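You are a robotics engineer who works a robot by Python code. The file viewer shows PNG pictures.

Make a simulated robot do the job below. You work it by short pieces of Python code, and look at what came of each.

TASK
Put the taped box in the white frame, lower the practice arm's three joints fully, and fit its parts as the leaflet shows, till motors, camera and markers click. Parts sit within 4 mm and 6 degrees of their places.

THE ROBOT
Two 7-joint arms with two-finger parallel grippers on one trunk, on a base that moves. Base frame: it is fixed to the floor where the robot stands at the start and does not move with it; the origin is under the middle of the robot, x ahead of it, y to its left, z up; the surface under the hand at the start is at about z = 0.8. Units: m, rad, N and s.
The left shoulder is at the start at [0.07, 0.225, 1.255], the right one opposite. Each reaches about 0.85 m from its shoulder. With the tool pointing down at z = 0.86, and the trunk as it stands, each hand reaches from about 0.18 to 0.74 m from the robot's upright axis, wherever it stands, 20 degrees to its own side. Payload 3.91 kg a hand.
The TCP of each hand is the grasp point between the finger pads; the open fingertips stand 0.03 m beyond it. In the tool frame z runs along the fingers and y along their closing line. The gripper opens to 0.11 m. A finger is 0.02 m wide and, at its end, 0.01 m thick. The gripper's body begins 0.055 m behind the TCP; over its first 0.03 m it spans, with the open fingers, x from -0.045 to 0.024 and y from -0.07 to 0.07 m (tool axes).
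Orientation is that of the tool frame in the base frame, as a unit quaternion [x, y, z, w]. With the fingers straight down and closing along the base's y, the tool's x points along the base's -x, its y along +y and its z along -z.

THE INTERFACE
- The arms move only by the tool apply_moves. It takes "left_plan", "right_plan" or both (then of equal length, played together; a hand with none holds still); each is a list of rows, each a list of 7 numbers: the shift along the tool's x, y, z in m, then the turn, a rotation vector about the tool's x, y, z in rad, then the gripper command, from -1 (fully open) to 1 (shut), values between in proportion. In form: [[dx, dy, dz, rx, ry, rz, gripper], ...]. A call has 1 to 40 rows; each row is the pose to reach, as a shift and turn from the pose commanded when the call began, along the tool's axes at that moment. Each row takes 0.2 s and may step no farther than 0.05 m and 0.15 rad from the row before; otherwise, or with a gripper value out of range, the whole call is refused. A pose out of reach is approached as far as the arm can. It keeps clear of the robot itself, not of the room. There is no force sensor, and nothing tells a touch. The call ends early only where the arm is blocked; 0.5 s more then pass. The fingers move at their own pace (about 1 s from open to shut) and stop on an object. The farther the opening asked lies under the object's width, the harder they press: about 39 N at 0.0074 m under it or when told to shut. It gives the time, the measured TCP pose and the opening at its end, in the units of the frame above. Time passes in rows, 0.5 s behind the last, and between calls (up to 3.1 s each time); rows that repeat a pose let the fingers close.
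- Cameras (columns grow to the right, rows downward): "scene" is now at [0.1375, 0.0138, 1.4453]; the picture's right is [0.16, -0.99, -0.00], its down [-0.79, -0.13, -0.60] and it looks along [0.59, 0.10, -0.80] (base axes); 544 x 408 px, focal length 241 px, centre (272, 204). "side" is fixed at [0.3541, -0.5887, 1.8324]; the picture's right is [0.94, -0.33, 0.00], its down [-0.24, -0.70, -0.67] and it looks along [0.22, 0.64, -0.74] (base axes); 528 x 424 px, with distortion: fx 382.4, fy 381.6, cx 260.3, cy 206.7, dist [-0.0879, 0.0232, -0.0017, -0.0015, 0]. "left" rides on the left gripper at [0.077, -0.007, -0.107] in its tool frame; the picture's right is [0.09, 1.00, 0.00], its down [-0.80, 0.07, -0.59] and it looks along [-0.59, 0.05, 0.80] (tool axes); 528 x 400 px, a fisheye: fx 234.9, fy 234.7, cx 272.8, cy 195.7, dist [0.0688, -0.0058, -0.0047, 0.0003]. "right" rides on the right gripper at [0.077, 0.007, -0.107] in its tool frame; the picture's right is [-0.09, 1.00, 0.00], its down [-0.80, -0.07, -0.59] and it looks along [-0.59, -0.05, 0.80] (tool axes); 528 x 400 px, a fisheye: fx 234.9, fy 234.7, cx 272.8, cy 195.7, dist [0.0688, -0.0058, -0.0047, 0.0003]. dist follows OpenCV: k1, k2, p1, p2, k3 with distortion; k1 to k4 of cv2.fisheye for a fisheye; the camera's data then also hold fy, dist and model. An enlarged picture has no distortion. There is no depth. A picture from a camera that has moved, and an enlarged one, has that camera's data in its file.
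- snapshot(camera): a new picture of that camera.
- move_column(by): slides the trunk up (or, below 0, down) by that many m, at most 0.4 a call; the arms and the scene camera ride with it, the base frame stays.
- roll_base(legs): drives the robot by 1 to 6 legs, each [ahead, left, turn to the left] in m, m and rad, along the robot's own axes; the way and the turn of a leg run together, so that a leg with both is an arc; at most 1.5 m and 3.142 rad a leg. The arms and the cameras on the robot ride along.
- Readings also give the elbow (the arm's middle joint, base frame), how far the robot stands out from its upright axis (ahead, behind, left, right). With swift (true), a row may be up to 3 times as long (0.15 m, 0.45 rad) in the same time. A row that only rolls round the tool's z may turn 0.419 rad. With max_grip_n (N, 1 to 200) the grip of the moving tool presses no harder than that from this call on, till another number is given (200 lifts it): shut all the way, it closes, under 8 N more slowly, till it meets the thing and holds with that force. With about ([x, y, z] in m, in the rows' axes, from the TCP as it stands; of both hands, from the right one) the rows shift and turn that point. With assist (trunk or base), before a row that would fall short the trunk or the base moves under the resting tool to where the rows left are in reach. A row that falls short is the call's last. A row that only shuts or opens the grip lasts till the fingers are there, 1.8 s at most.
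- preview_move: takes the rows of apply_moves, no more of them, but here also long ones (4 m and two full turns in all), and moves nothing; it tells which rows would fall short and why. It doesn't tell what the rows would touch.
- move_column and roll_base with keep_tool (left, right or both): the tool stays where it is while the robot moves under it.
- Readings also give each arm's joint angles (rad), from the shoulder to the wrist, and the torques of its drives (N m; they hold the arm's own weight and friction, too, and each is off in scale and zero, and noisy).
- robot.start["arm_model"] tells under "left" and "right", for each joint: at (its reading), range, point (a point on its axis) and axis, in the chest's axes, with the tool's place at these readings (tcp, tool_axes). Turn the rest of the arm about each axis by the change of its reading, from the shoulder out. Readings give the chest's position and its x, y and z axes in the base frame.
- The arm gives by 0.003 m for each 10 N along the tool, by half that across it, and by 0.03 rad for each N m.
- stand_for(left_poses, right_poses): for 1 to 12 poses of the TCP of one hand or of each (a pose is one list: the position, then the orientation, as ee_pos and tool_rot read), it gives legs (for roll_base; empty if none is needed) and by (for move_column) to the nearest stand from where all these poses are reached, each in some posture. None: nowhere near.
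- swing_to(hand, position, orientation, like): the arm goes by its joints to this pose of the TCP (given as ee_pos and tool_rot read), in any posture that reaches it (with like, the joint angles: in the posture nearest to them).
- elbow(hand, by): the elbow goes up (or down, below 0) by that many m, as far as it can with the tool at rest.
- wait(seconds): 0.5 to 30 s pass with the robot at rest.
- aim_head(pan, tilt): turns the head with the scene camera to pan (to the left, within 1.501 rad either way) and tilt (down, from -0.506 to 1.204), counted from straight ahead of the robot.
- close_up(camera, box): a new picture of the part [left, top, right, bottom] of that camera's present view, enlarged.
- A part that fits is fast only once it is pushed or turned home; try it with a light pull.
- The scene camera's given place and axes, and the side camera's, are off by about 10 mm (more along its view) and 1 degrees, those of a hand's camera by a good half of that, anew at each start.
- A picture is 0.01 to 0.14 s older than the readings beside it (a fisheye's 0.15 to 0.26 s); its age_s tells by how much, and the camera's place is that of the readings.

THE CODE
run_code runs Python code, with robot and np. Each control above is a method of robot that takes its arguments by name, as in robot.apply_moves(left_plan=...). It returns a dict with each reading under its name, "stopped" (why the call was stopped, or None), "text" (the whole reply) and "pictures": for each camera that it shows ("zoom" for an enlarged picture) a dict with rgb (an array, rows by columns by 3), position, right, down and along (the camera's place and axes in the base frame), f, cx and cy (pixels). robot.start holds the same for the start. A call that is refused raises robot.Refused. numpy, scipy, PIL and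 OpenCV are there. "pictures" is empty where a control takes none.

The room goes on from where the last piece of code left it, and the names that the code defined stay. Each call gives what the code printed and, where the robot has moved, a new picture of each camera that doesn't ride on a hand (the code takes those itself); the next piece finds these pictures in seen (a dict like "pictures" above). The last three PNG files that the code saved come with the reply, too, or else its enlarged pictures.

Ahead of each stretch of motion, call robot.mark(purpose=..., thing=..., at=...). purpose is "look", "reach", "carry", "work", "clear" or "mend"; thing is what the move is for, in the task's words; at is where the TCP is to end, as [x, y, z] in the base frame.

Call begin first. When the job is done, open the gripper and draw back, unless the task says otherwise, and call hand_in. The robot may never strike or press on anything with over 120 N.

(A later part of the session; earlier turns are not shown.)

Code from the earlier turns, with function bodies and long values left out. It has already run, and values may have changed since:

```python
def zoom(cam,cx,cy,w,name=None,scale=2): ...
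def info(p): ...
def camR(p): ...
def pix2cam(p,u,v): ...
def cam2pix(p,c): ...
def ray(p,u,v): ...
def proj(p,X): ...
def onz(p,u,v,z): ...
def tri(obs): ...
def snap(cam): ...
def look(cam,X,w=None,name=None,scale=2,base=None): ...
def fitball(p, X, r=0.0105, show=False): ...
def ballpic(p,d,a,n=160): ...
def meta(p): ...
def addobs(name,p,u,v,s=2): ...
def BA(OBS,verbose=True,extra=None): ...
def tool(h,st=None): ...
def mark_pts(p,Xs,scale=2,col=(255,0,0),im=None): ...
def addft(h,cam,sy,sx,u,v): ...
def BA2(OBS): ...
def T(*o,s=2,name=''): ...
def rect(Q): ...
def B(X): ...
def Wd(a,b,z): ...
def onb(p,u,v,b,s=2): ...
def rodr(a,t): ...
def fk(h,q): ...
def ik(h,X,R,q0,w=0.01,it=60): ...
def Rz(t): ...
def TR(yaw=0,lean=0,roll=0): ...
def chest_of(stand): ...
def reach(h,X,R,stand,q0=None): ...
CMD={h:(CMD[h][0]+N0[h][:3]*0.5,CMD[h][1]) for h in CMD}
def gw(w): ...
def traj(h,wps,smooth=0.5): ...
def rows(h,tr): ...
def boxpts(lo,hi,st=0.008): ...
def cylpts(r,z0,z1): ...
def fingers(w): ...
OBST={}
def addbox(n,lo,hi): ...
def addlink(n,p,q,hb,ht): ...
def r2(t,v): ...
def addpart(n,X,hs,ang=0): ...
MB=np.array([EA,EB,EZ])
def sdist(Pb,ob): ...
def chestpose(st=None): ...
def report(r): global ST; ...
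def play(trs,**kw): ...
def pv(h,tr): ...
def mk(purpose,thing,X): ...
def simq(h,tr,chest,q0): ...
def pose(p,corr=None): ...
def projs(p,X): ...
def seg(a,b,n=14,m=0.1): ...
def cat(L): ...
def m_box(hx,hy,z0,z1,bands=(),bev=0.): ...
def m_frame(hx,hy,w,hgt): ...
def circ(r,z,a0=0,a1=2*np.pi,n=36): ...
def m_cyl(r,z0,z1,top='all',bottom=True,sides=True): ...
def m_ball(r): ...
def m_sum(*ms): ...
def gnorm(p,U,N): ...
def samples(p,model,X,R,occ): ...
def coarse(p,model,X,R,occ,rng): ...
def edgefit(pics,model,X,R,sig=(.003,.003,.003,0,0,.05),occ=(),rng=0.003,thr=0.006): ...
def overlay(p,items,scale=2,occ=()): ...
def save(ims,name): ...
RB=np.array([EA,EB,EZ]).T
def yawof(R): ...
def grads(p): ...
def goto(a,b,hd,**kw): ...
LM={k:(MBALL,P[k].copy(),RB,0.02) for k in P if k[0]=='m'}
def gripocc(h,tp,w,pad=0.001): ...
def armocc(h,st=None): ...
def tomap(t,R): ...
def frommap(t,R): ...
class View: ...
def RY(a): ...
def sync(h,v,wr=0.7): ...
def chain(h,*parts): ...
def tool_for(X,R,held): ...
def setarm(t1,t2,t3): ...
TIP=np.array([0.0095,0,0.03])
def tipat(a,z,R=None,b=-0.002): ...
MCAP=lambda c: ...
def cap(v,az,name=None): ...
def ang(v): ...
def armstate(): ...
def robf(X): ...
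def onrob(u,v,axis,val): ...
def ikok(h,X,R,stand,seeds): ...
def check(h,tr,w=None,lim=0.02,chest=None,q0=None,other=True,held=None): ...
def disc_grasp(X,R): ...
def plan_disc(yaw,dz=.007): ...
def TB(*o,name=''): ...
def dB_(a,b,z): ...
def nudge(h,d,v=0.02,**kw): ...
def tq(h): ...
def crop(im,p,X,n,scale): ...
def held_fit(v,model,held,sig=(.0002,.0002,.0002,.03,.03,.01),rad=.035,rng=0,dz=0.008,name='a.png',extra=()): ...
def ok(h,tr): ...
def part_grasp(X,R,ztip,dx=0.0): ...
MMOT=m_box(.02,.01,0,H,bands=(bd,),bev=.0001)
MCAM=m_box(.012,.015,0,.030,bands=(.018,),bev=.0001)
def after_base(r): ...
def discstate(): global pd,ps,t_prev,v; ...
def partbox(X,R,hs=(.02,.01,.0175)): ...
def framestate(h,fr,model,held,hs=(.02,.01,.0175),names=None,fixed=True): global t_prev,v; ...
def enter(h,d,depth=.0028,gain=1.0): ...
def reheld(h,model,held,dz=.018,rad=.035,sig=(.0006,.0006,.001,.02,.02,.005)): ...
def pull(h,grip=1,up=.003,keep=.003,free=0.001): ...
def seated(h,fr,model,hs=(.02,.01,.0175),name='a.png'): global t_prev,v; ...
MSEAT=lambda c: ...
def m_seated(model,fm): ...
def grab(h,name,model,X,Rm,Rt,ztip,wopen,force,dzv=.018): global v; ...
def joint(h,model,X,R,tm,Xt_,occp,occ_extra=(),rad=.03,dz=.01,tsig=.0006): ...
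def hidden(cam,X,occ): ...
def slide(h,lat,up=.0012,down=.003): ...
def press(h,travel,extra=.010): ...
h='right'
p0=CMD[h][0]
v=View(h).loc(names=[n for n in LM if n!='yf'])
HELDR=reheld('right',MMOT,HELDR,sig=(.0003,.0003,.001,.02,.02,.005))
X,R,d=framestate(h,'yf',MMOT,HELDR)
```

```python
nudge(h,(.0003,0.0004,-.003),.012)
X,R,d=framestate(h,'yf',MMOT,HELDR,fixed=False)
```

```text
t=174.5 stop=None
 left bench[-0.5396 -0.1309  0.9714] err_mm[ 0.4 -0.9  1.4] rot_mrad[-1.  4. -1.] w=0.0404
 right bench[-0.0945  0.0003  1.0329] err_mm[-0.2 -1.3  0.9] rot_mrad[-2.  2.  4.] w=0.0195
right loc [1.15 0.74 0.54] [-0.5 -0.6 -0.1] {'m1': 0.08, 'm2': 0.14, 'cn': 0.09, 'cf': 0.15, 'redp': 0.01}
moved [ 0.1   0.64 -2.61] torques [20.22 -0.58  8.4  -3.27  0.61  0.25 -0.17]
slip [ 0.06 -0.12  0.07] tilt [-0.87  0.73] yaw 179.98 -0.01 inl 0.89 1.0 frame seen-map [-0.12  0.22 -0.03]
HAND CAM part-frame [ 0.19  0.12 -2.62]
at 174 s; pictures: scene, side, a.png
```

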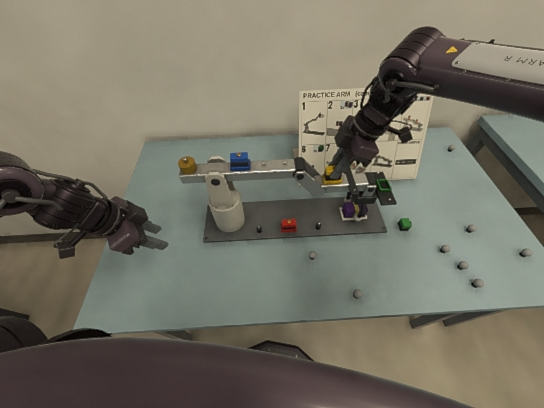

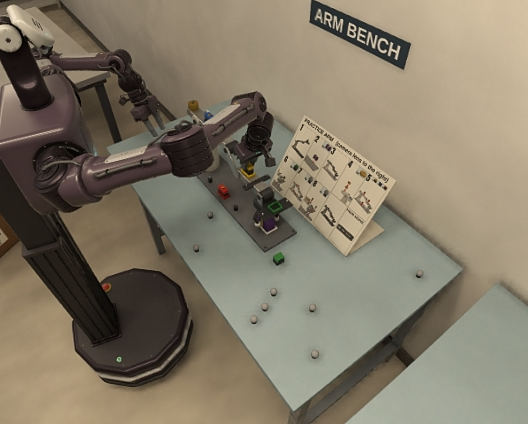

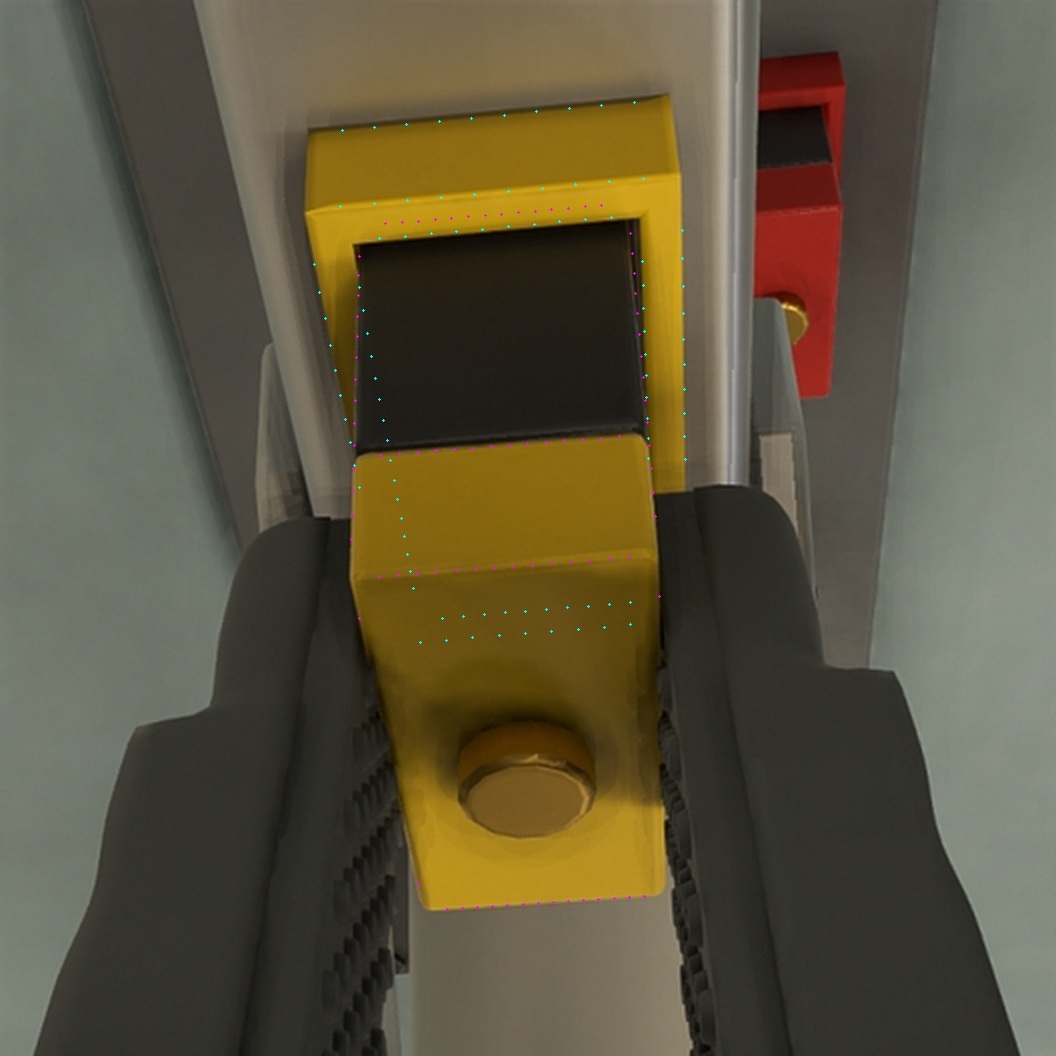

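```python
press(h,.0064,extra=.013)
X,R,d=framestate(h,'yf',MMOT,HELDR,fixed=False)
print('tool-cmd',(MB@(v.tool()[0]-CMD[h][0])*1000).round(1))
```

```text
t=176.5 stop=None
 left bench[-0.539  -0.1315  0.972 ] err_mm[ 1.  -1.5  2. ] rot_mrad[ 1.  3. -3.] w=0.0404
 right bench[-0.0945  0.0003  1.0273] err_mm[ 0.5 -1.3 14.7] rot_mrad[3. 6. 0.] w=0.0195
right loc [ 1.7   1.3  -0.58] [-1.2 -0.   1. ] {'m1': 0.1, 'm2': 0.08, 'cn': 0.09, 'cf': 0.21, 'redp': 0.13}
moved [ 0.77 -0.72 -5.87] torques [ 6.42 -2.72 -0.21 -1.12  0.53 -1.57 -0.17]
slip [ 0.07 -0.07  0.03] tilt [-0.48  0.41] yaw 179.96 -0.01 inl 0.96 0.98 frame seen-map [-0.13  0.21 -0.03]
HAND CAM part-frame [ 0.73 -0.32 -8.49]
tool-cmd [ 2.4 -0.7 14.4]
at 177 s; pictures: scene, side, a.png
```

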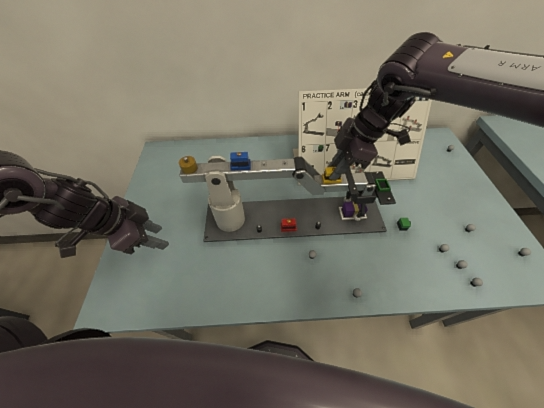

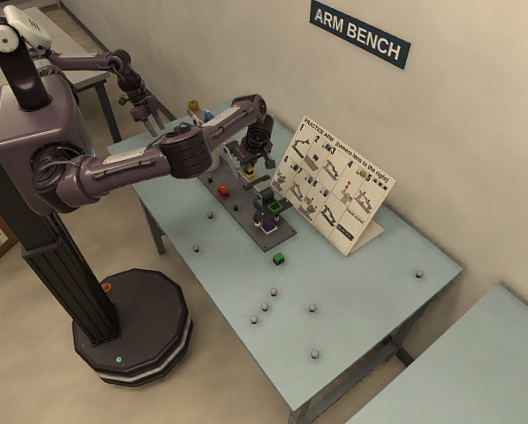

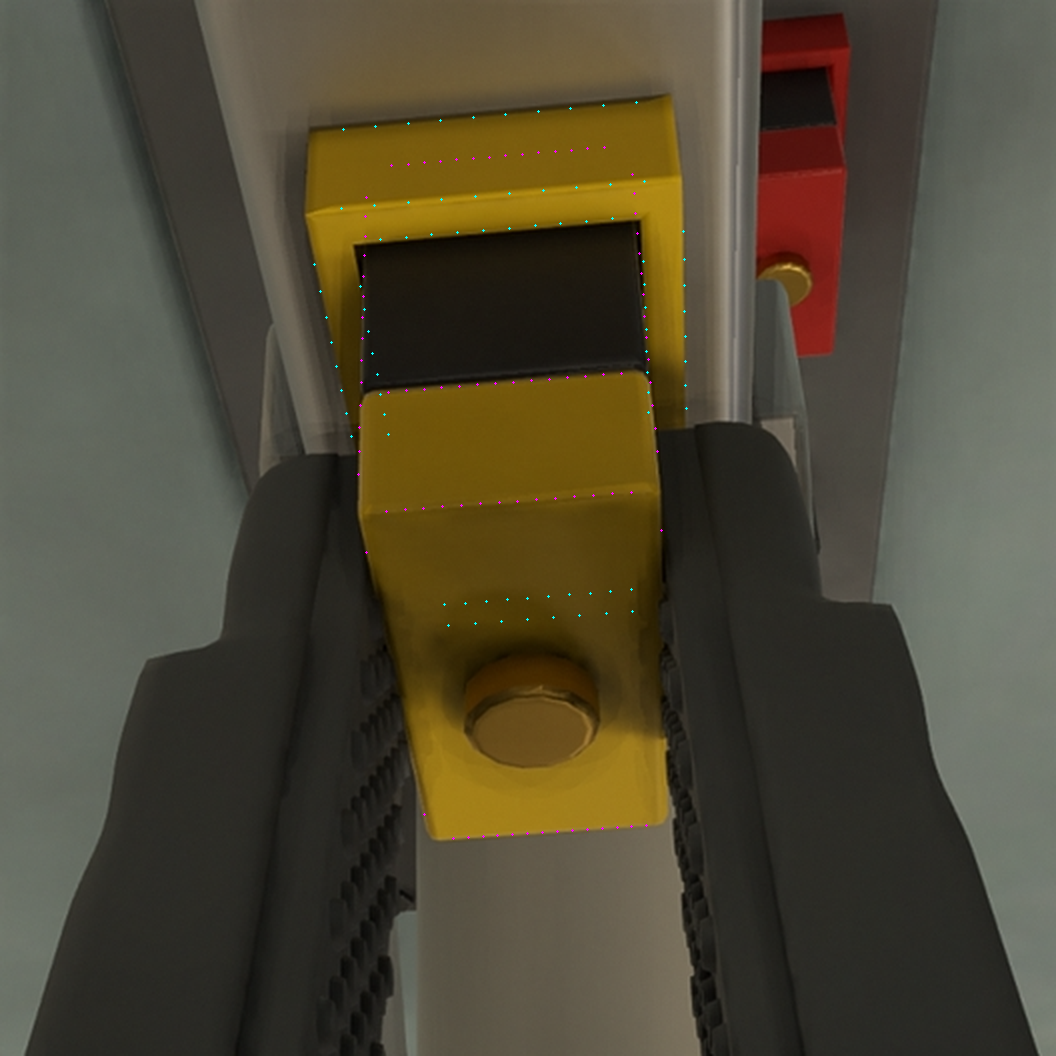

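```python
pull(h,grip=1,up=.0035,keep=.003,free=.001)
X,R=seated(h,'yf',MMOT)
```

```text
t=177.7 stop=None
 left bench[-0.5395 -0.1297  0.9717] err_mm[0.5 0.3 1.7] rot_mrad[-1.  4. -1.] w=0.0404
 right bench[-0.0945  0.0003  1.0273] err_mm[-0.9 -0.8  4.3] rot_mrad[1. 8. 0.] w=0.0195
t=180.1 stop=None
 left bench[-0.5384 -0.1297  0.9709] err_mm[1.6 0.3 0.9] rot_mrad[-1.  4. -1.] w=0.0404
 right bench[-0.0938 -0.0001  1.0283] err_mm[-0.2 -1.2 -1.2] rot_mrad[ 2. -2.  1.] w=0.0202
hand moved [ 0.18 -0.01  0.39] [23.84 -0.56  9.95 -4.9   1.02  0.   -0.11]
part-frame [ 0.09 -0.11 -8.78] 0.93 1.0
at 180 s; pictures: scene, side, a.png
```

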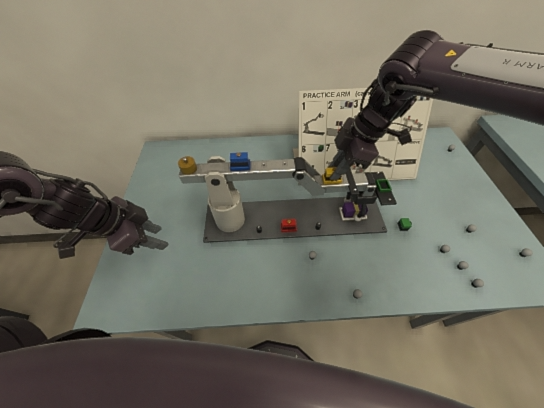

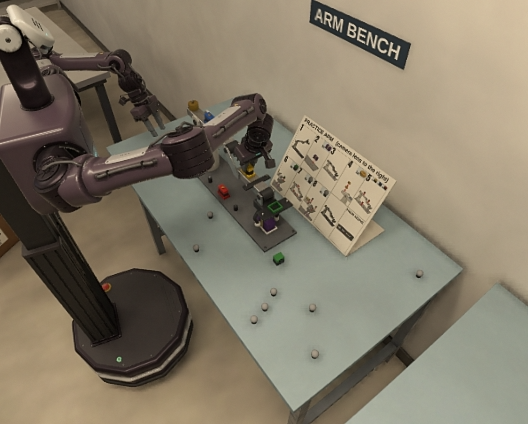

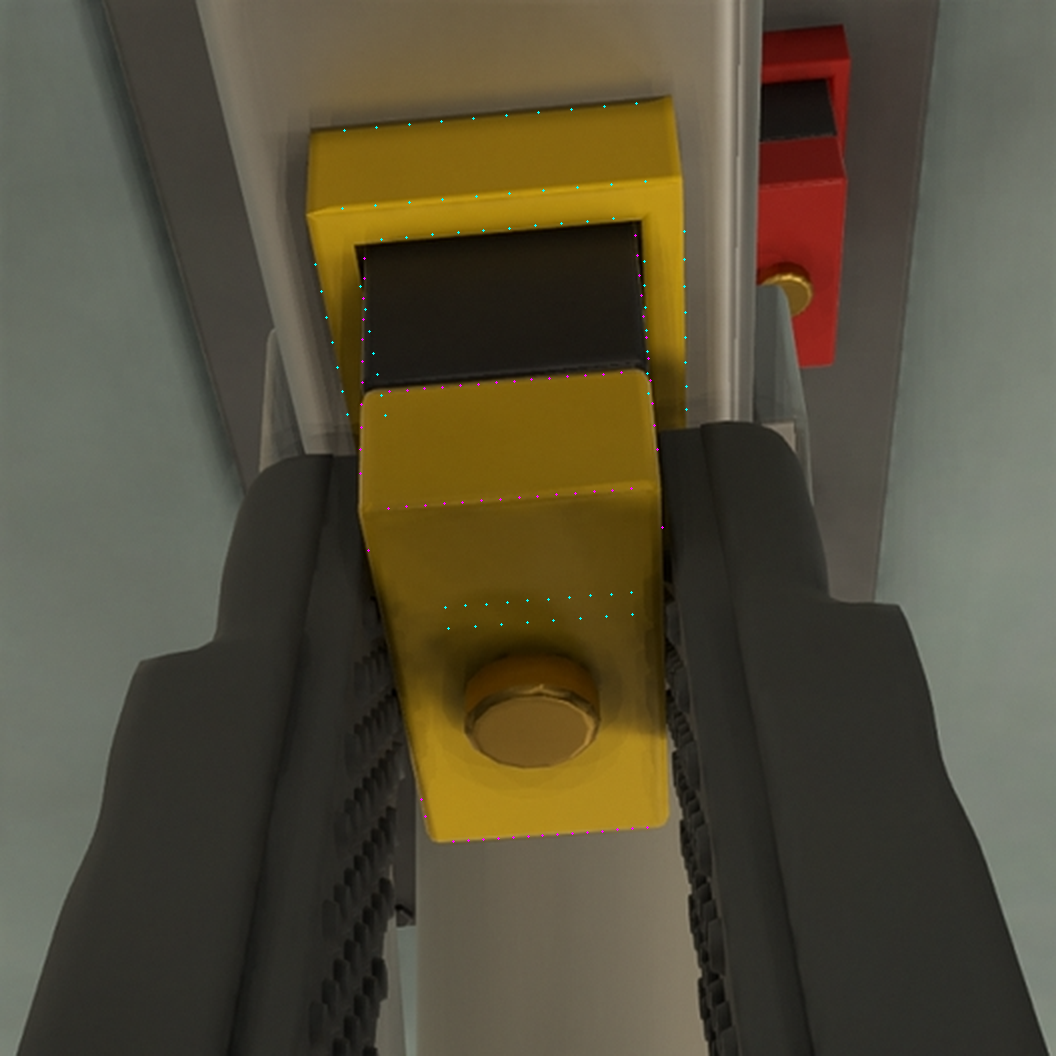

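```python
print('tool-cmd',(MB@(v.tool()[0]-CMD[h][0])*1000).round(1))
nudge(h,(0,-.0006,.002),.012)
X,R=seated(h,'yf',MMOT)
print('tool-cmd',(MB@(v.tool()[0]-CMD[h][0])*1000).round(1))
```

```text
tool-cmd [ 1.1 -0.3 -2.1]
t=181.3 stop=None
 left bench[-0.5383 -0.1294  0.9706] err_mm[1.7 0.6 0.6] rot_mrad[-1.  4. -1.] w=0.0404
 right bench[-0.0954 -0.0002  1.0322] err_mm[-1.7 -0.7  0.7] rot_mrad[ 8. -0.  2.] w=0.0198
hand moved [0.36 0.28 4.1 ] [21.73 -1.07  8.81 -2.67  0.34  0.32 -0.08]
part-frame [ 0.11  0.23 -6.12] 0.93 1.0
tool-cmd [ 1.5  0.6 -0. ]
at 181 s; pictures: scene, side, a.png
```

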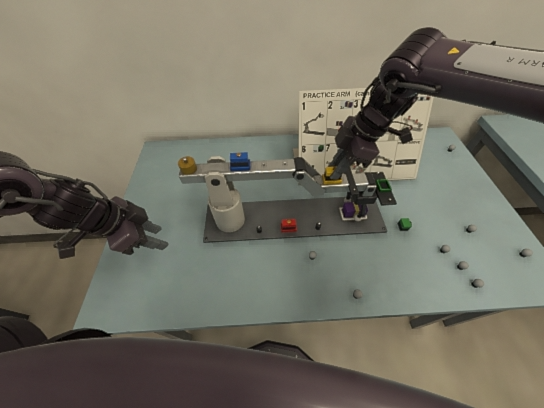

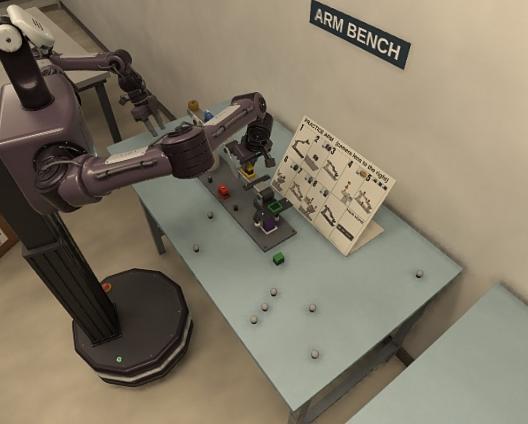

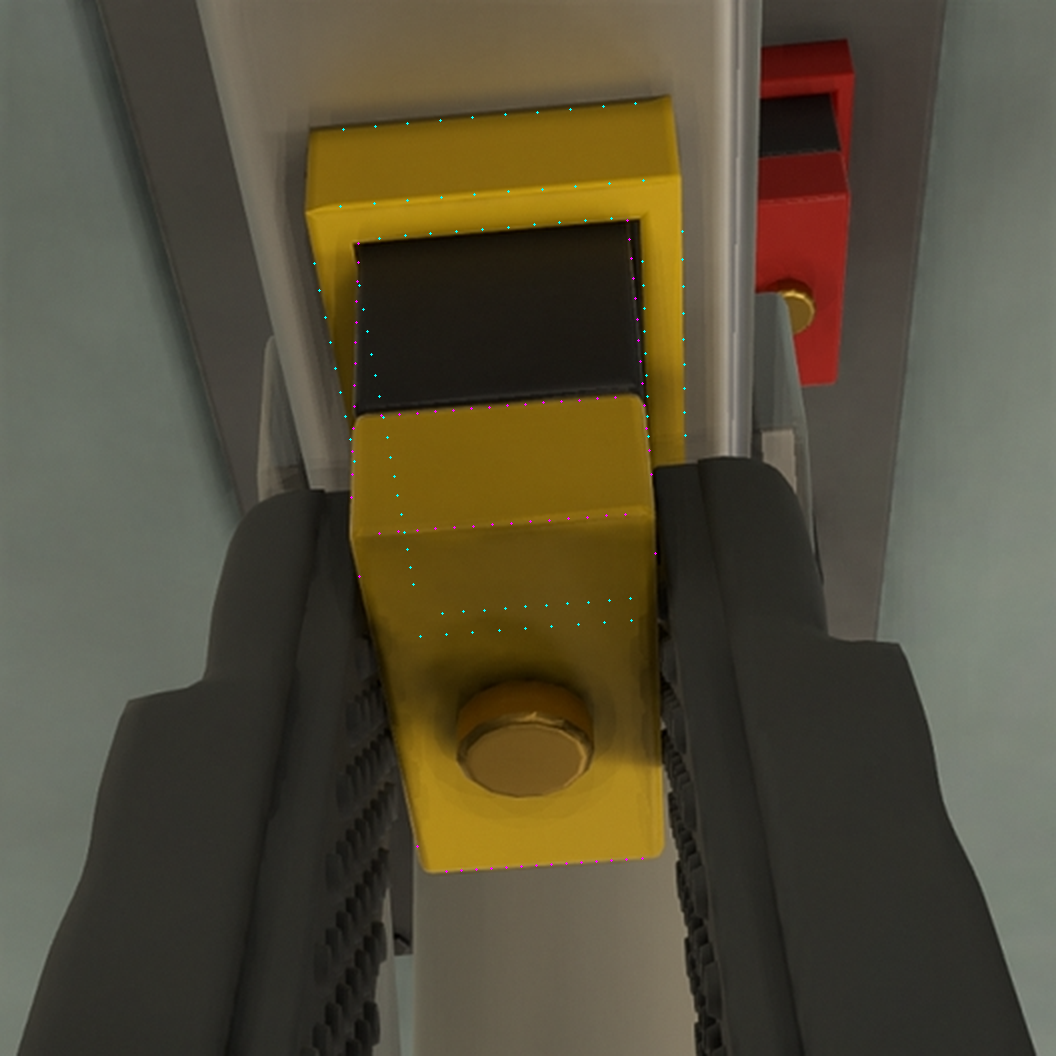

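```python
p0=CMD[h][0]
mk('mend','yellow motor',p0+[0,0,.0095])
r=play({h:[(p0,CMD[h][1],1.0)]*3+chain(h,[(p0+dB_(-.0002,0.0003,.0098),None,None,.015)])},max_grip_n=60)
v=View(h).loc(names=[n for n in LM if n!='yf'])
HELDR=reheld('right',MMOT,HELDR,sig=(.0003,.0003,.001,.02,.02,.005))
X,R,d=framestate(h,'yf',MMOT,HELDR)
dj,pics,X2,R2=joint(h,MMOT,X,R,LM['yf'][0],LM['yf'][1],[partbox(X,R,(.02,.01,.0175))])
print('tool-cmd',(MB@(v.tool()[0]-CMD[h][0])*1000).round(1))
```

```text
t=183.3 stop=None
 left bench[-0.5385 -0.1296  0.9706] err_mm[1.5 0.4 0.6] rot_mrad[-1.  4. -1.] w=0.0404
 right bench[-0.0936  0.0004  1.0405] err_mm[ 0.2 -0.4 -0.8] rot_mrad[ 5. -3.  3.] w=0.0191
right loc [0.66 1.82 0.27] [-0.8  0.3 -0.3] {'m1': 0.09, 'm2': 0.11, 'cn': 0.08, 'cf': 0.16, 'redp': 0.05}
in grip moved [-0.02 -0.21 -1.05] tilt [-0.75  0.26] 0.89
right loc [0.66 1.82 0.26] [-0.8  0.3 -0.2] {'m1': 0.09, 'm2': 0.12, 'cn': 0.09, 'cf': 0.17, 'redp': 0.05}
moved [-1.55  0.59  8.77] torques [20.78  0.13  8.39 -3.49  0.4   0.39 -0.1 ]
slip [-0.13  0.01 -0.02] tilt [-0.69  0.35] yaw 179.98 -0.03 inl 0.87 1.0 frame seen-map [-0.14  0.25 -0.02]
HAND CAM part-frame [-0.1   0.48  3.61]
JOINT ['right', 'side', 'scene'] [-0.99  0.62  2.85] 0.88 [0.09 0.11 0.11]
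tool-cmd [ 0.1  0.9 -1. ]
at 183 s; pictures: scene, side, a.png, b.png
```

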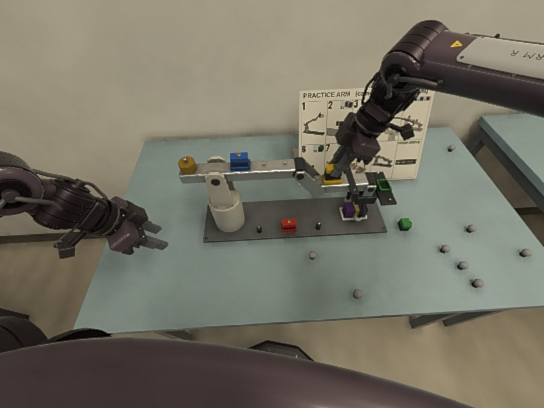

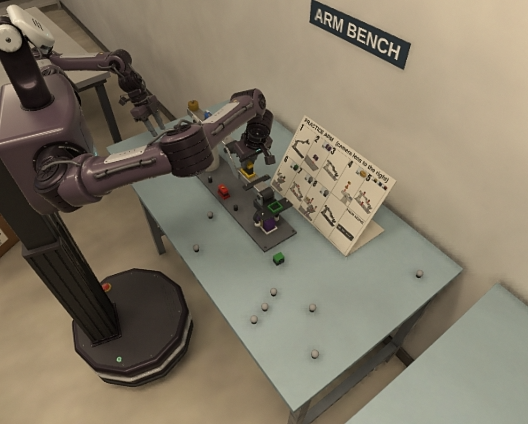

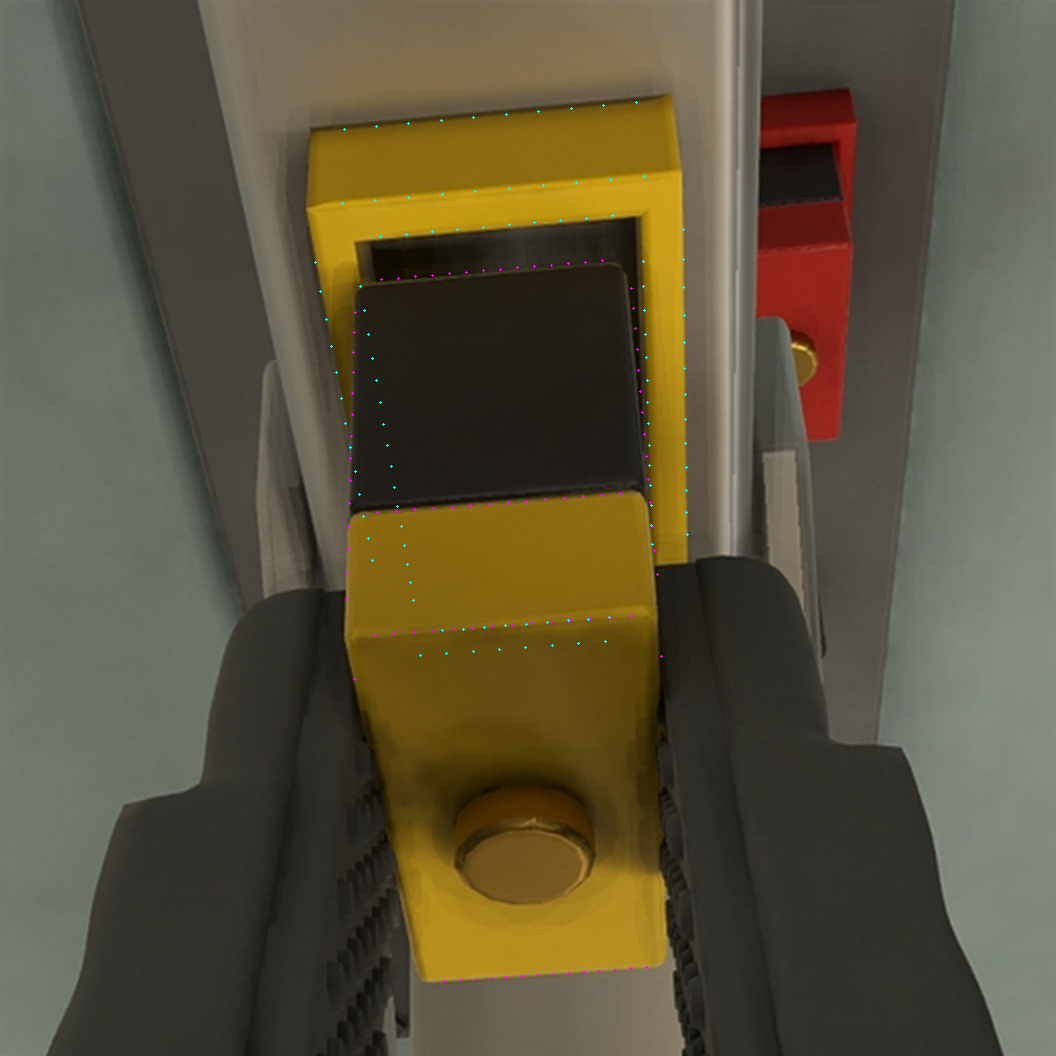

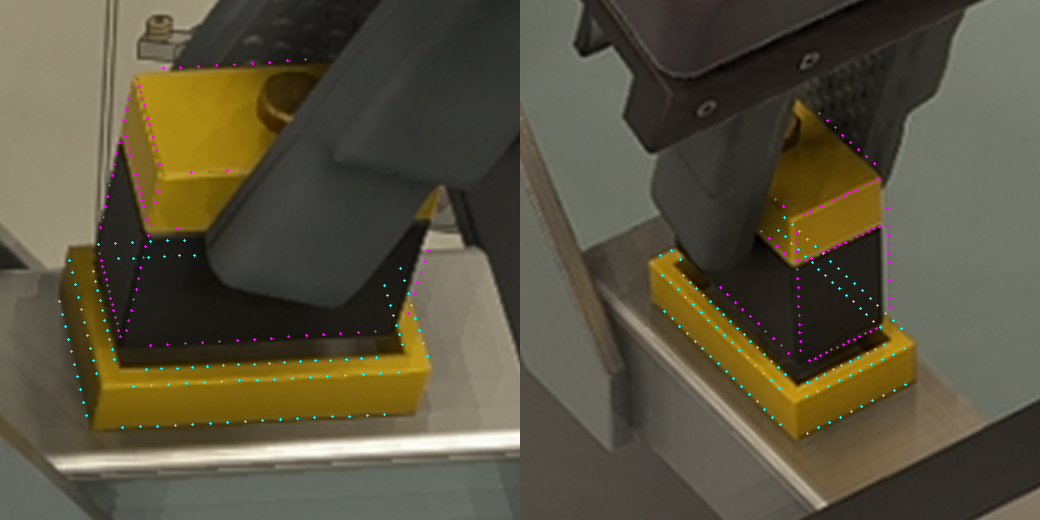

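```python
mk('work','yellow motor',CMD[h][0]-[0,0,.012])
enter(h,dB_(-.0010,.0002,.003),depth=.0045)
X,R,d=framestate(h,'yf',MMOT,HELDR,fixed=False)
print('tool-cmd',(MB@(v.tool()[0]-CMD[h][0])*1000).round(1))
```

```text
t=184.7 stop=None
 left bench[-0.5384 -0.1296  0.9706] err_mm[1.6 0.4 0.6] rot_mrad[-1.  4. -1.] w=0.0404
 right bench[-0.0929  0.0005  1.0331] err_mm[-0.  -0.1 -0.7] rot_mrad[ 5. -3.  3.] w=0.0191
right loc [0.68 1.86 1.01] [-2.   0.2  0.7] {'m1': 0.07, 'm2': 0.11, 'cn': 0.1, 'cf': 0.19, 'redp': 0.06}
moved [ 1.17 -0.82 -6.  ] torques [19.81  0.07  8.98 -2.37  0.47  0.37 -0.04]
slip [ 0.   -0.    0.01] tilt [-0.8  0.6] yaw 179.98 -0.01 inl 0.99 1.0 frame seen-map [-0.01  0.21 -0.06]
HAND CAM part-frame [ 1.1  -0.35 -2.32]
tool-cmd [0.3 0.3 0.5]
at 185 s; pictures: scene, side, a.png
```

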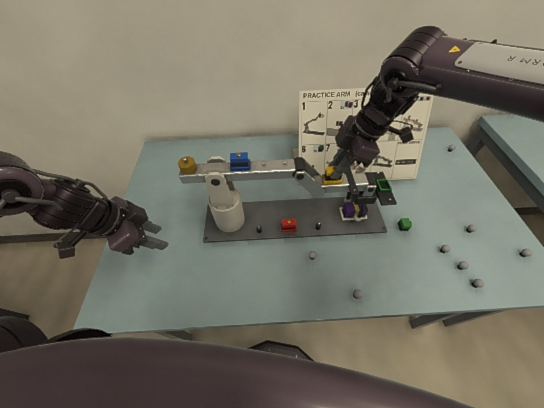

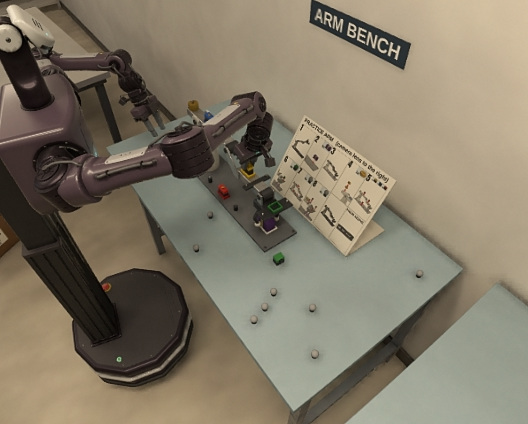

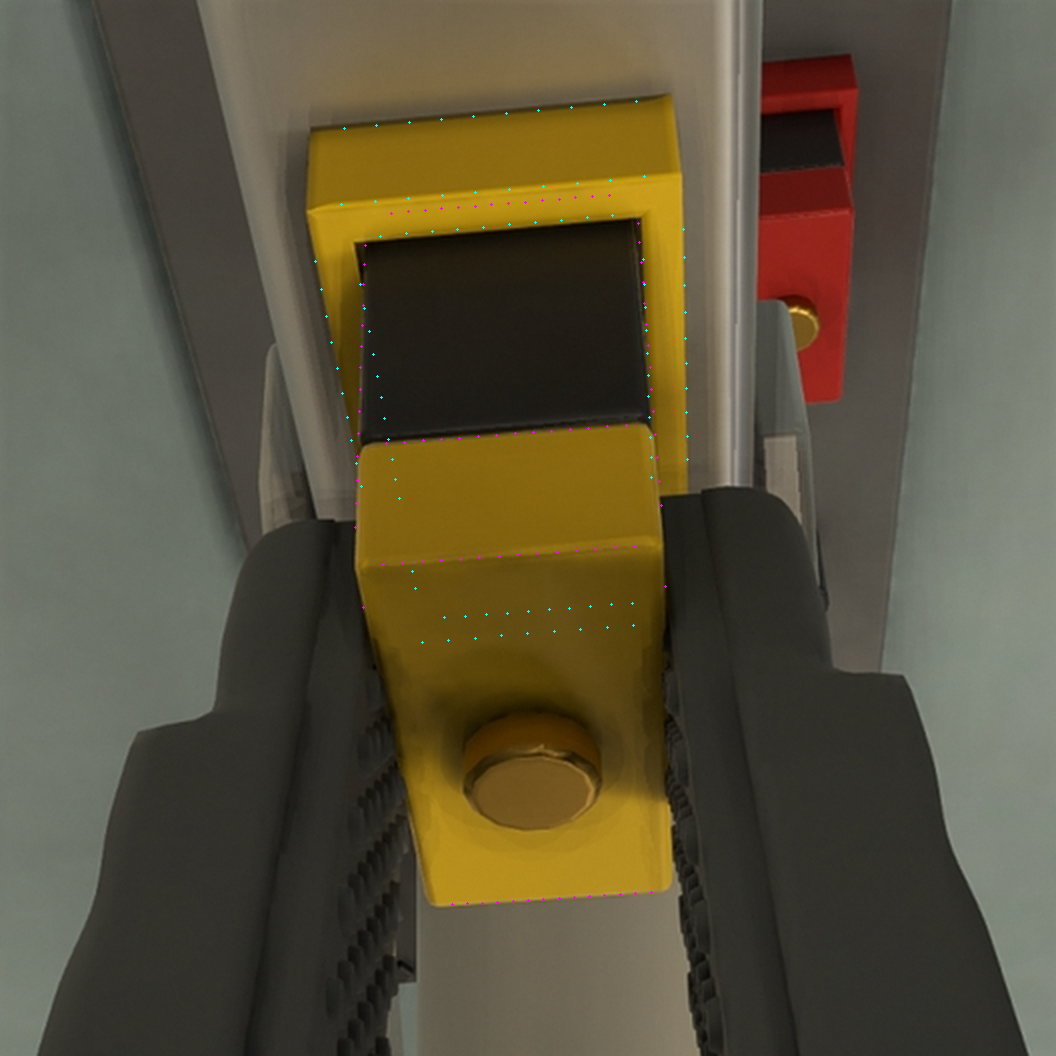

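```python
press(h,.0062,extra=.013)
X,R,d=framestate(h,'yf',MMOT,HELDR,fixed=False)
print('tool-cmd',(MB@(v.tool()[0]-CMD[h][0])*1000).round(1))
```

```text
t=186.7 stop=None
 left bench[-0.5387 -0.1316  0.9724] err_mm[ 1.3 -1.6  2.4] rot_mrad[ 4.  3. -3.] w=0.0404
 right bench[-0.0938  0.0007  1.0286] err_mm[-0.2  0.1 14. ] rot_mrad[ 8. -0.  2.] w=0.0191
right loc [1.16 0.08 0.  ] [-0.7  0.2  0.5] {'m1': 0.07, 'm2': 0.07, 'cn': 0.07, 'cf': 0.14, 'redp': 0.09}
moved [ 0.2  -0.12 -5.78] torques [ 6.92 -3.27  0.73 -0.14  0.41 -1.11 -0.21]
slip [0.02 0.01 0.01] tilt [-0.67  0.37] yaw 179.99 -0.01 inl 0.96 0.97 frame seen-map [-0.01  0.25 -0.06]
HAND CAM part-frame [ 1.2  -0.36 -8.09]
tool-cmd [ 1.3  0.1 13.9]
at 187 s; pictures: scene, side, a.png
```

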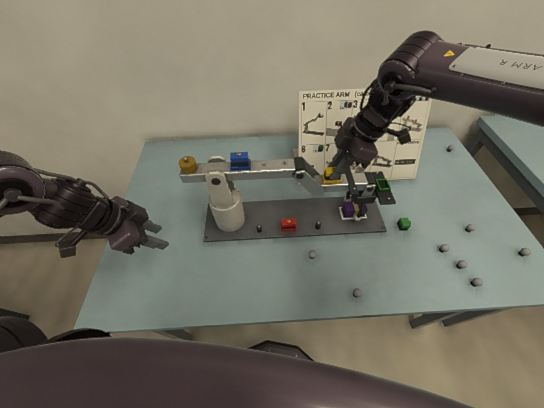

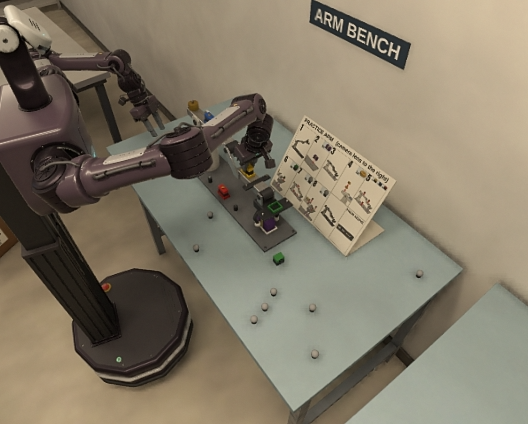

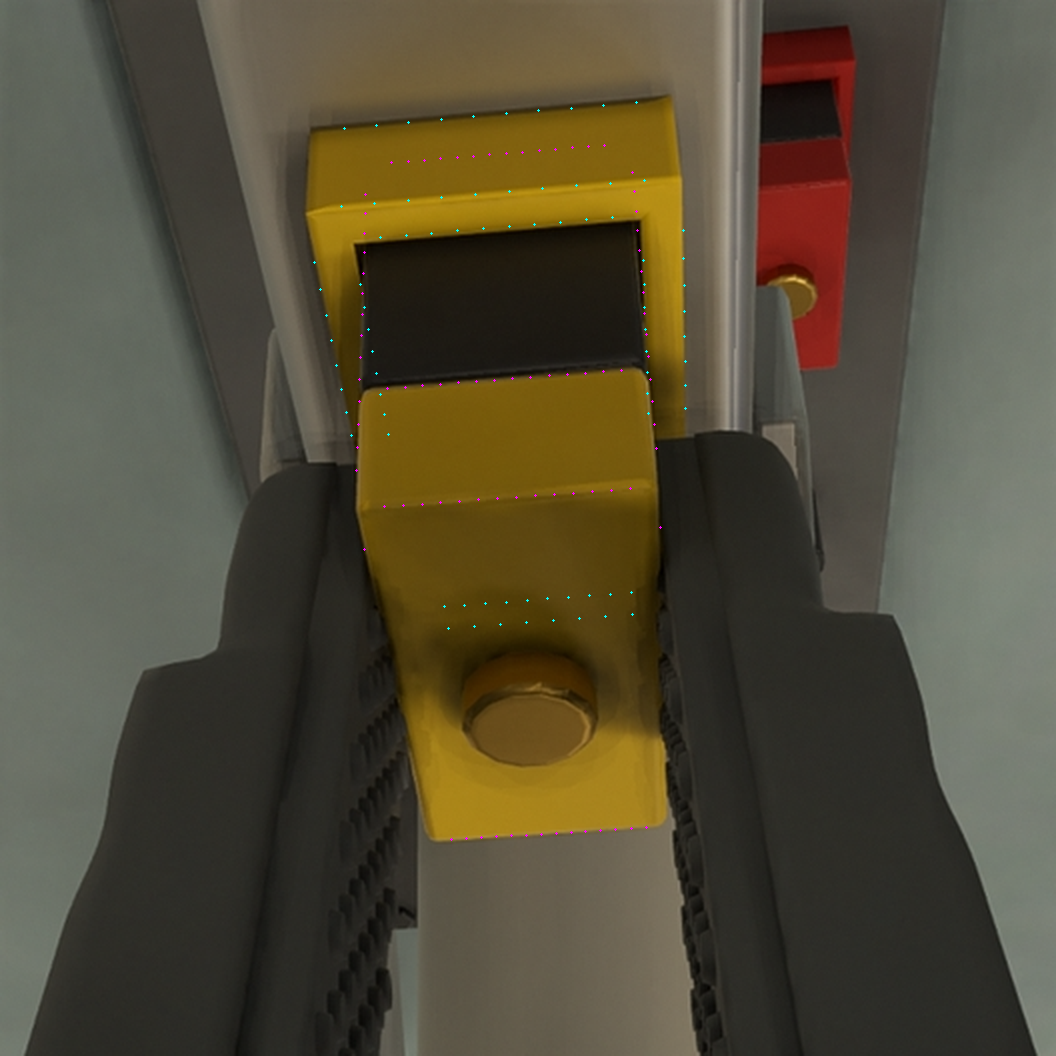

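```python
pull(h,grip=1,up=.0032,keep=.003,free=.001)
X,R=seated(h,'yf',MMOT)
print('tool-cmd',(MB@(v.tool()[0]-CMD[h][0])*1000).round(1))
```

```text
t=187.9 stop=None
 left bench[-0.5383 -0.1299  0.9702] err_mm[1.7 0.1 0.2] rot_mrad[ 0.  1. -3.] w=0.0404
 right bench[-0.0938  0.0007  1.0286] err_mm[-0.9 -0.   4.1] rot_mrad[ 8. -0.  2.] w=0.0191
t=190.0 stop=None
 left bench[-0.538  -0.1297  0.9702] err_mm[2.  0.3 0.2] rot_mrad[-1.  2. -4.] w=0.0404
 right bench[-0.0941  0.0009  1.0285] err_mm[-1.3  0.2 -2.2] rot_mrad[-0. -2.  6.] w=0.0201
hand moved [-0.27  0.23 -0.76] [24.04  0.08 10.3  -4.37  1.09  0.41 -0.2 ]
part-frame [ 0.17 -0.06 -8.67] 0.94 1.0
tool-cmd [ 0.2  0.3 -3. ]
at 190 s; pictures: scene, side, a.png
```

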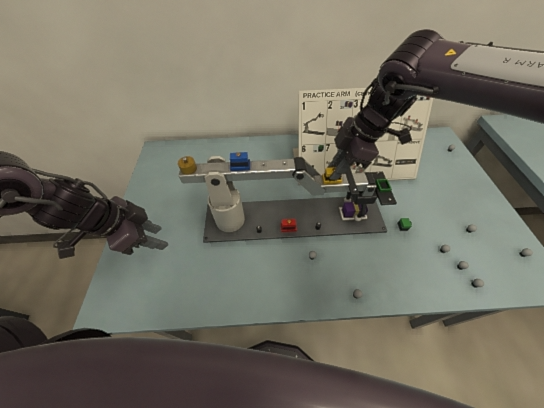

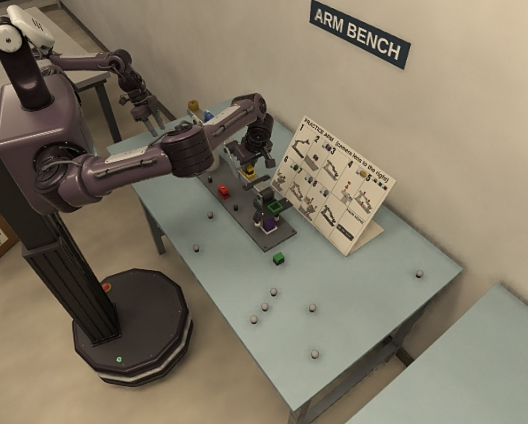

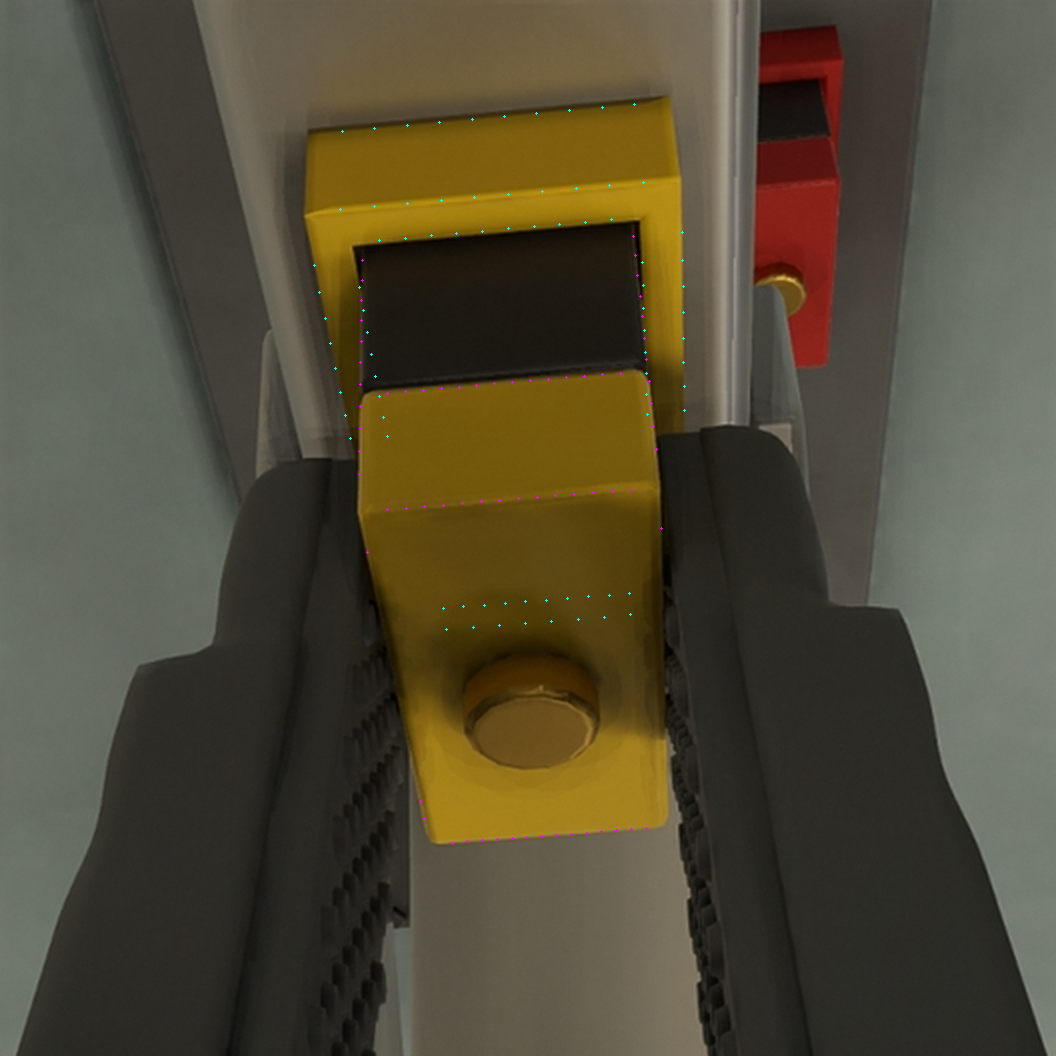

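```python
fm,Xf,_,_=LM['yf']; print(LM['bluep'][2:], LM['yf'][2:], LM['green'][1:], LM['gf'][2:])
Xy=Xf-[0,0,.009]
LM['yelp']=(m_seated(MMOT,fm),Xy,RB)+tuple(LM['bluep'][3:]); LM.pop('yf')
yb=B(Xy); addbox('yelp',yb+[-.02,-.01,0],yb+[.02,.01,.039])
for k in OBST: print(k,OBST[k][0].round(4),OBST[k][1].round(4))
print(TIP, B(LM['green'][1]), yawof(LM['green'][2]))
```

```text
(array([[ 0.289 ,  0.9573,  0.    ],
       [-0.9573,  0.289 ,  0.    ],
       [ 0.    ,  0.    ,  1.    ]]), 0.035) (array([[ 0.289 ,  0.9573,  0.    ],
       [-0.9573,  0.289 ,  0.    ],
       [ 0.    ,  0.    ,  1.    ]]), 0.035) (array([0.6308, 0.0469, 0.7994]), array([[ 0.2382,  0.9712, -0.    ],
       [-0.9712,  0.2382, -0.    ],
       [-0.    ,  0.    ,  1.    ]]), 0.03) (array([[ 0.289 ,  0.9573,  0.    ],
       [-0.9573,  0.289 ,  0.    ],
       [ 0.    ,  0.    ,  1.    ]]), 0.03)
upper [-0.3162  0.      1.029 ] [0.1454 0.018  0.0165]
kink [-0.1568  0.      0.998 ] [0.0559 0.027  0.017 ]
fore [-0.0551  0.      0.9673] [0.0737 0.02   0.017 ]
bar [-0.0464  0.      0.9856] [0.009 0.052 0.009]
hand [0.0006 0.     0.8836] [0.058 0.045 0.03 ]
camplate [0.0511 0.     0.9396] [0.0215 0.059  0.008 ]
table [-0.115   0.0525  0.7852] [0.635  0.3525 0.0152]
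plate [-0.1825  0.      0.8055] [0.2775 0.07   0.0055]
pedestal [-0.39   0.     0.865] [0.046 0.046 0.065]
cheeks [-0.39    0.      0.9775] [0.026  0.032  0.0775]
leaflet [0.05   0.2115 0.932 ] [0.215  0.1501 0.002 ]
leafoot [0.05   0.22   0.8015] [0.215  0.08   0.0015]
wall [0.    0.535 1.   ] [2.    0.065 1.   ]
m1 [-0.0514 -0.2471  0.814 ] [0.01   0.01   0.0135]
m2 [-0.15   -0.1339  0.814 ] [0.01   0.01   0.0135]
m3 [ 0.2306 -0.1384  0.814 ] [0.01   0.01   0.0135]
m4 [ 0.2553 -0.1895  0.814 ] [0.01   0.01   0.0135]
m5 [ 0.2693 -0.239   0.814 ] [0.01   0.01   0.0135]
m6 [ 0.3401 -0.0785  0.814 ] [0.01   0.01   0.0135]
m7 [ 0.4505 -0.1641  0.814 ] [0.01   0.01   0.0135]
m8 [0.4547 0.2733 0.814 ] [0.01   0.01   0.0135]
green [ 0.1442 -0.0528  0.8145] [0.014 0.015 0.014]
box [0.     0.0005 0.83  ] [0.033  0.0175 0.02  ]
discs [-0.451   0.001   1.0615] [0.02   0.02   0.0175]
bframe [-0.33    0.      1.0488] [0.024  0.014  0.0048]
yframe [-0.1     0.      0.9838] [0.024  0.014  0.0048]
post-0.3 [-0.3    -0.045   0.8235] [0.008  0.008  0.0135]
post-0.12 [-0.12   -0.045   0.8235] [0.008  0.008  0.0135]
pin-0.275 [-0.275   0.      1.0475] [0.003  0.003  0.0035]
pin-0.225 [-0.225   0.      1.0475] [0.003  0.003  0.0035]
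redp [-0.21   -0.04    0.8295] [0.024  0.014  0.0195]
bluep [-0.33    0.0007  1.0635] [0.02   0.0102 0.0195]
yelp [-0.1001  0.0006  0.9989] [0.02   0.01   0.0195]
[0.0095 0.     0.03  ] [ 0.1442 -0.0528  0.7994] -3.02
at 190 s; pictures: none, as the robot has not moved
```

```python
h='right'; Xg_=LM['green'][1]; p0=CMD[h][0]
for lean in (0,8,15):
    Rg_=TR(87,lean); g=part_grasp(Xg_,Rg_,.0145)
    tr=chain(h,gw(.044),[(p0+dB_(.008,0,.04),None,None,.15),(Wd(.06,-.03,1.07),TR(88,lean),None,.22),(Wd(.150,-.053,.99),Rg_,gw(.05),.22),(g+[0,0,.028],None,None,.2)])
    q=check(h,tr,w=.05); print(lean,ok(h,tr+[(g,Rg_,0)]))
```

```text
right 14 rows; ik err 0.0001 q [ 1.75  0.58 -2.4   1.21 -0.91  0.38  0.53] {'fing-kink': (0.0196, 0), 'fing-fore': (0.0147, 0), 'fing-yframe': (0.0149, 0), 'fing-yelp': (0.0142, 2), 'fing-green': (0.0166, 13)}
0 every row is in reach
right 14 rows; ik err 0.0001 q [ 1.72  0.63 -2.37  1.15 -0.88  0.51  0.45] {'fing-kink': (0.0196, 0), 'fing-fore': (0.0147, 0), 'fing-yframe': (0.0149, 0), 'fing-yelp': (0.0142, 2), 'fing-green': (0.0167, 13)}
8 every row is in reach
right 14 rows; ik err 0.0001 q [ 1.68  0.66 -2.34  1.08 -0.85  0.64  0.39] {'fing-kink': (0.0196, 0), 'fing-fore': (0.0147, 0), 'fing-yframe': (0.0149, 0), 'fing-yelp': (0.0142, 2), 'fing-green': (0.0166, 13)}
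15 every row is in reach
at 190 s; pictures: scene, side
```

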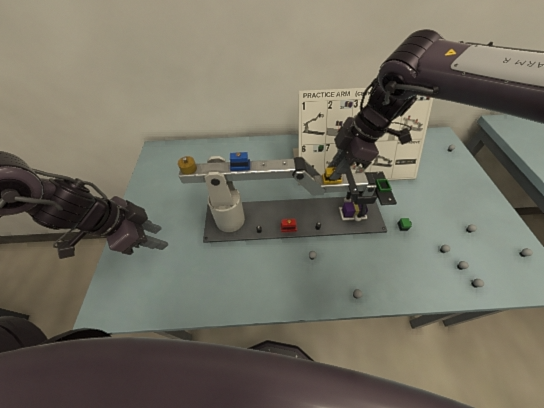

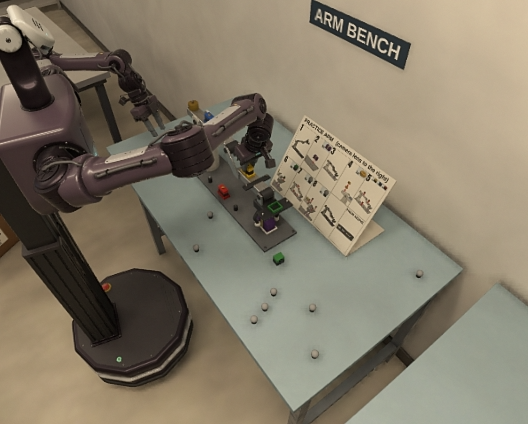

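```python
lean=10; Rg_=TR(87,lean); g=part_grasp(Xg_,Rg_,.0145)
mk('clear','yellow motor',p0+dB_(.008,0,.04))
play({h:chain(h,gw(.044))},max_grip_n=20)
mk('reach','camera',g)
tr=chain(h,[(p0+dB_(.008,0,.04),None,None,.15),(Wd(.06,-.03,1.07),TR(88,lean),None,.22),(Wd(.150,-.053,.99),Rg_,gw(.05),.22),(g+[0,0,.028],None,None,.2)])
play({h:tr})
v=View(h).loc(names=[n for n in LM if n!='green']); sync(h,v,.2)
p=v.at(Xg_+[0,0,.015],.04)
X,R,i=edgefit(p,MCAM,Xg_,LM['green'][2],sig=(.002,.002,.0003,0,0,.03),occ=v.occ(),rng=.002); print(B(X),yawof(R),i)
save(overlay(p,[(MCAM,X,R)],2,occ=v.occ()),'a.png')
vs=View('scene').loc(verbose=False); print(cap(vs,(-.1896,1.029)),cap(vs,(0,.9656)))
q_=vs.at(Xy+[0,0,.02],.05); Xs,Rs,i=edgefit(q_,LM['yelp'][0],Xy,RB,sig=(.001,.001,.002,0,0,0),rng=.002); print('yellow',(MB@(Xs-Xy)*1000).round(1),i['inl']); save(overlay(q_,[(LM['yelp'][0],Xy,RB)],1),'b.png')
```

```text
t=191.0 stop=None
 left bench[-0.5381 -0.1295  0.9699] err_mm[ 1.9  0.5 -0.1] rot_mrad[-1.  2. -4.] w=0.0404
 right bench[-0.0946  0.0014  1.0324] err_mm[-1.8  0.7  1.7] rot_mrad[-0. -2.  6.] w=0.0437
t=194.5 stop=None
 left bench[-0.5383 -0.129   0.9705] err_mm[1.7 1.  0.5] rot_mrad[-1.  2. -4.] w=0.0404
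 right bench[ 0.1453 -0.0524  0.8702] err_mm[-0.3  0.5 -2.9] rot_mrad[2. 2. 4.] w=0.0499
right loc [0. 0. 0.] [0. 0. 0.] {}
sync right [-0.87  0.27 -2.05] [0.7 1.2 3.3]
[ 0.1439 -0.0534  0.799 ] -2.56 {'inl': 0.59, 'n': 93, 'sd': array([0.09, 0.17, 0.26, 0.  , 0.  , 7.2 ])}
(array([-0.1901,  1.0292]), 0.83) (array([-0.0002,  0.9654]), 0.56)
yellow [ 0.2  0.3 -0.4] 0.99
at 195 s; pictures: scene, side, a.png, b.png
```

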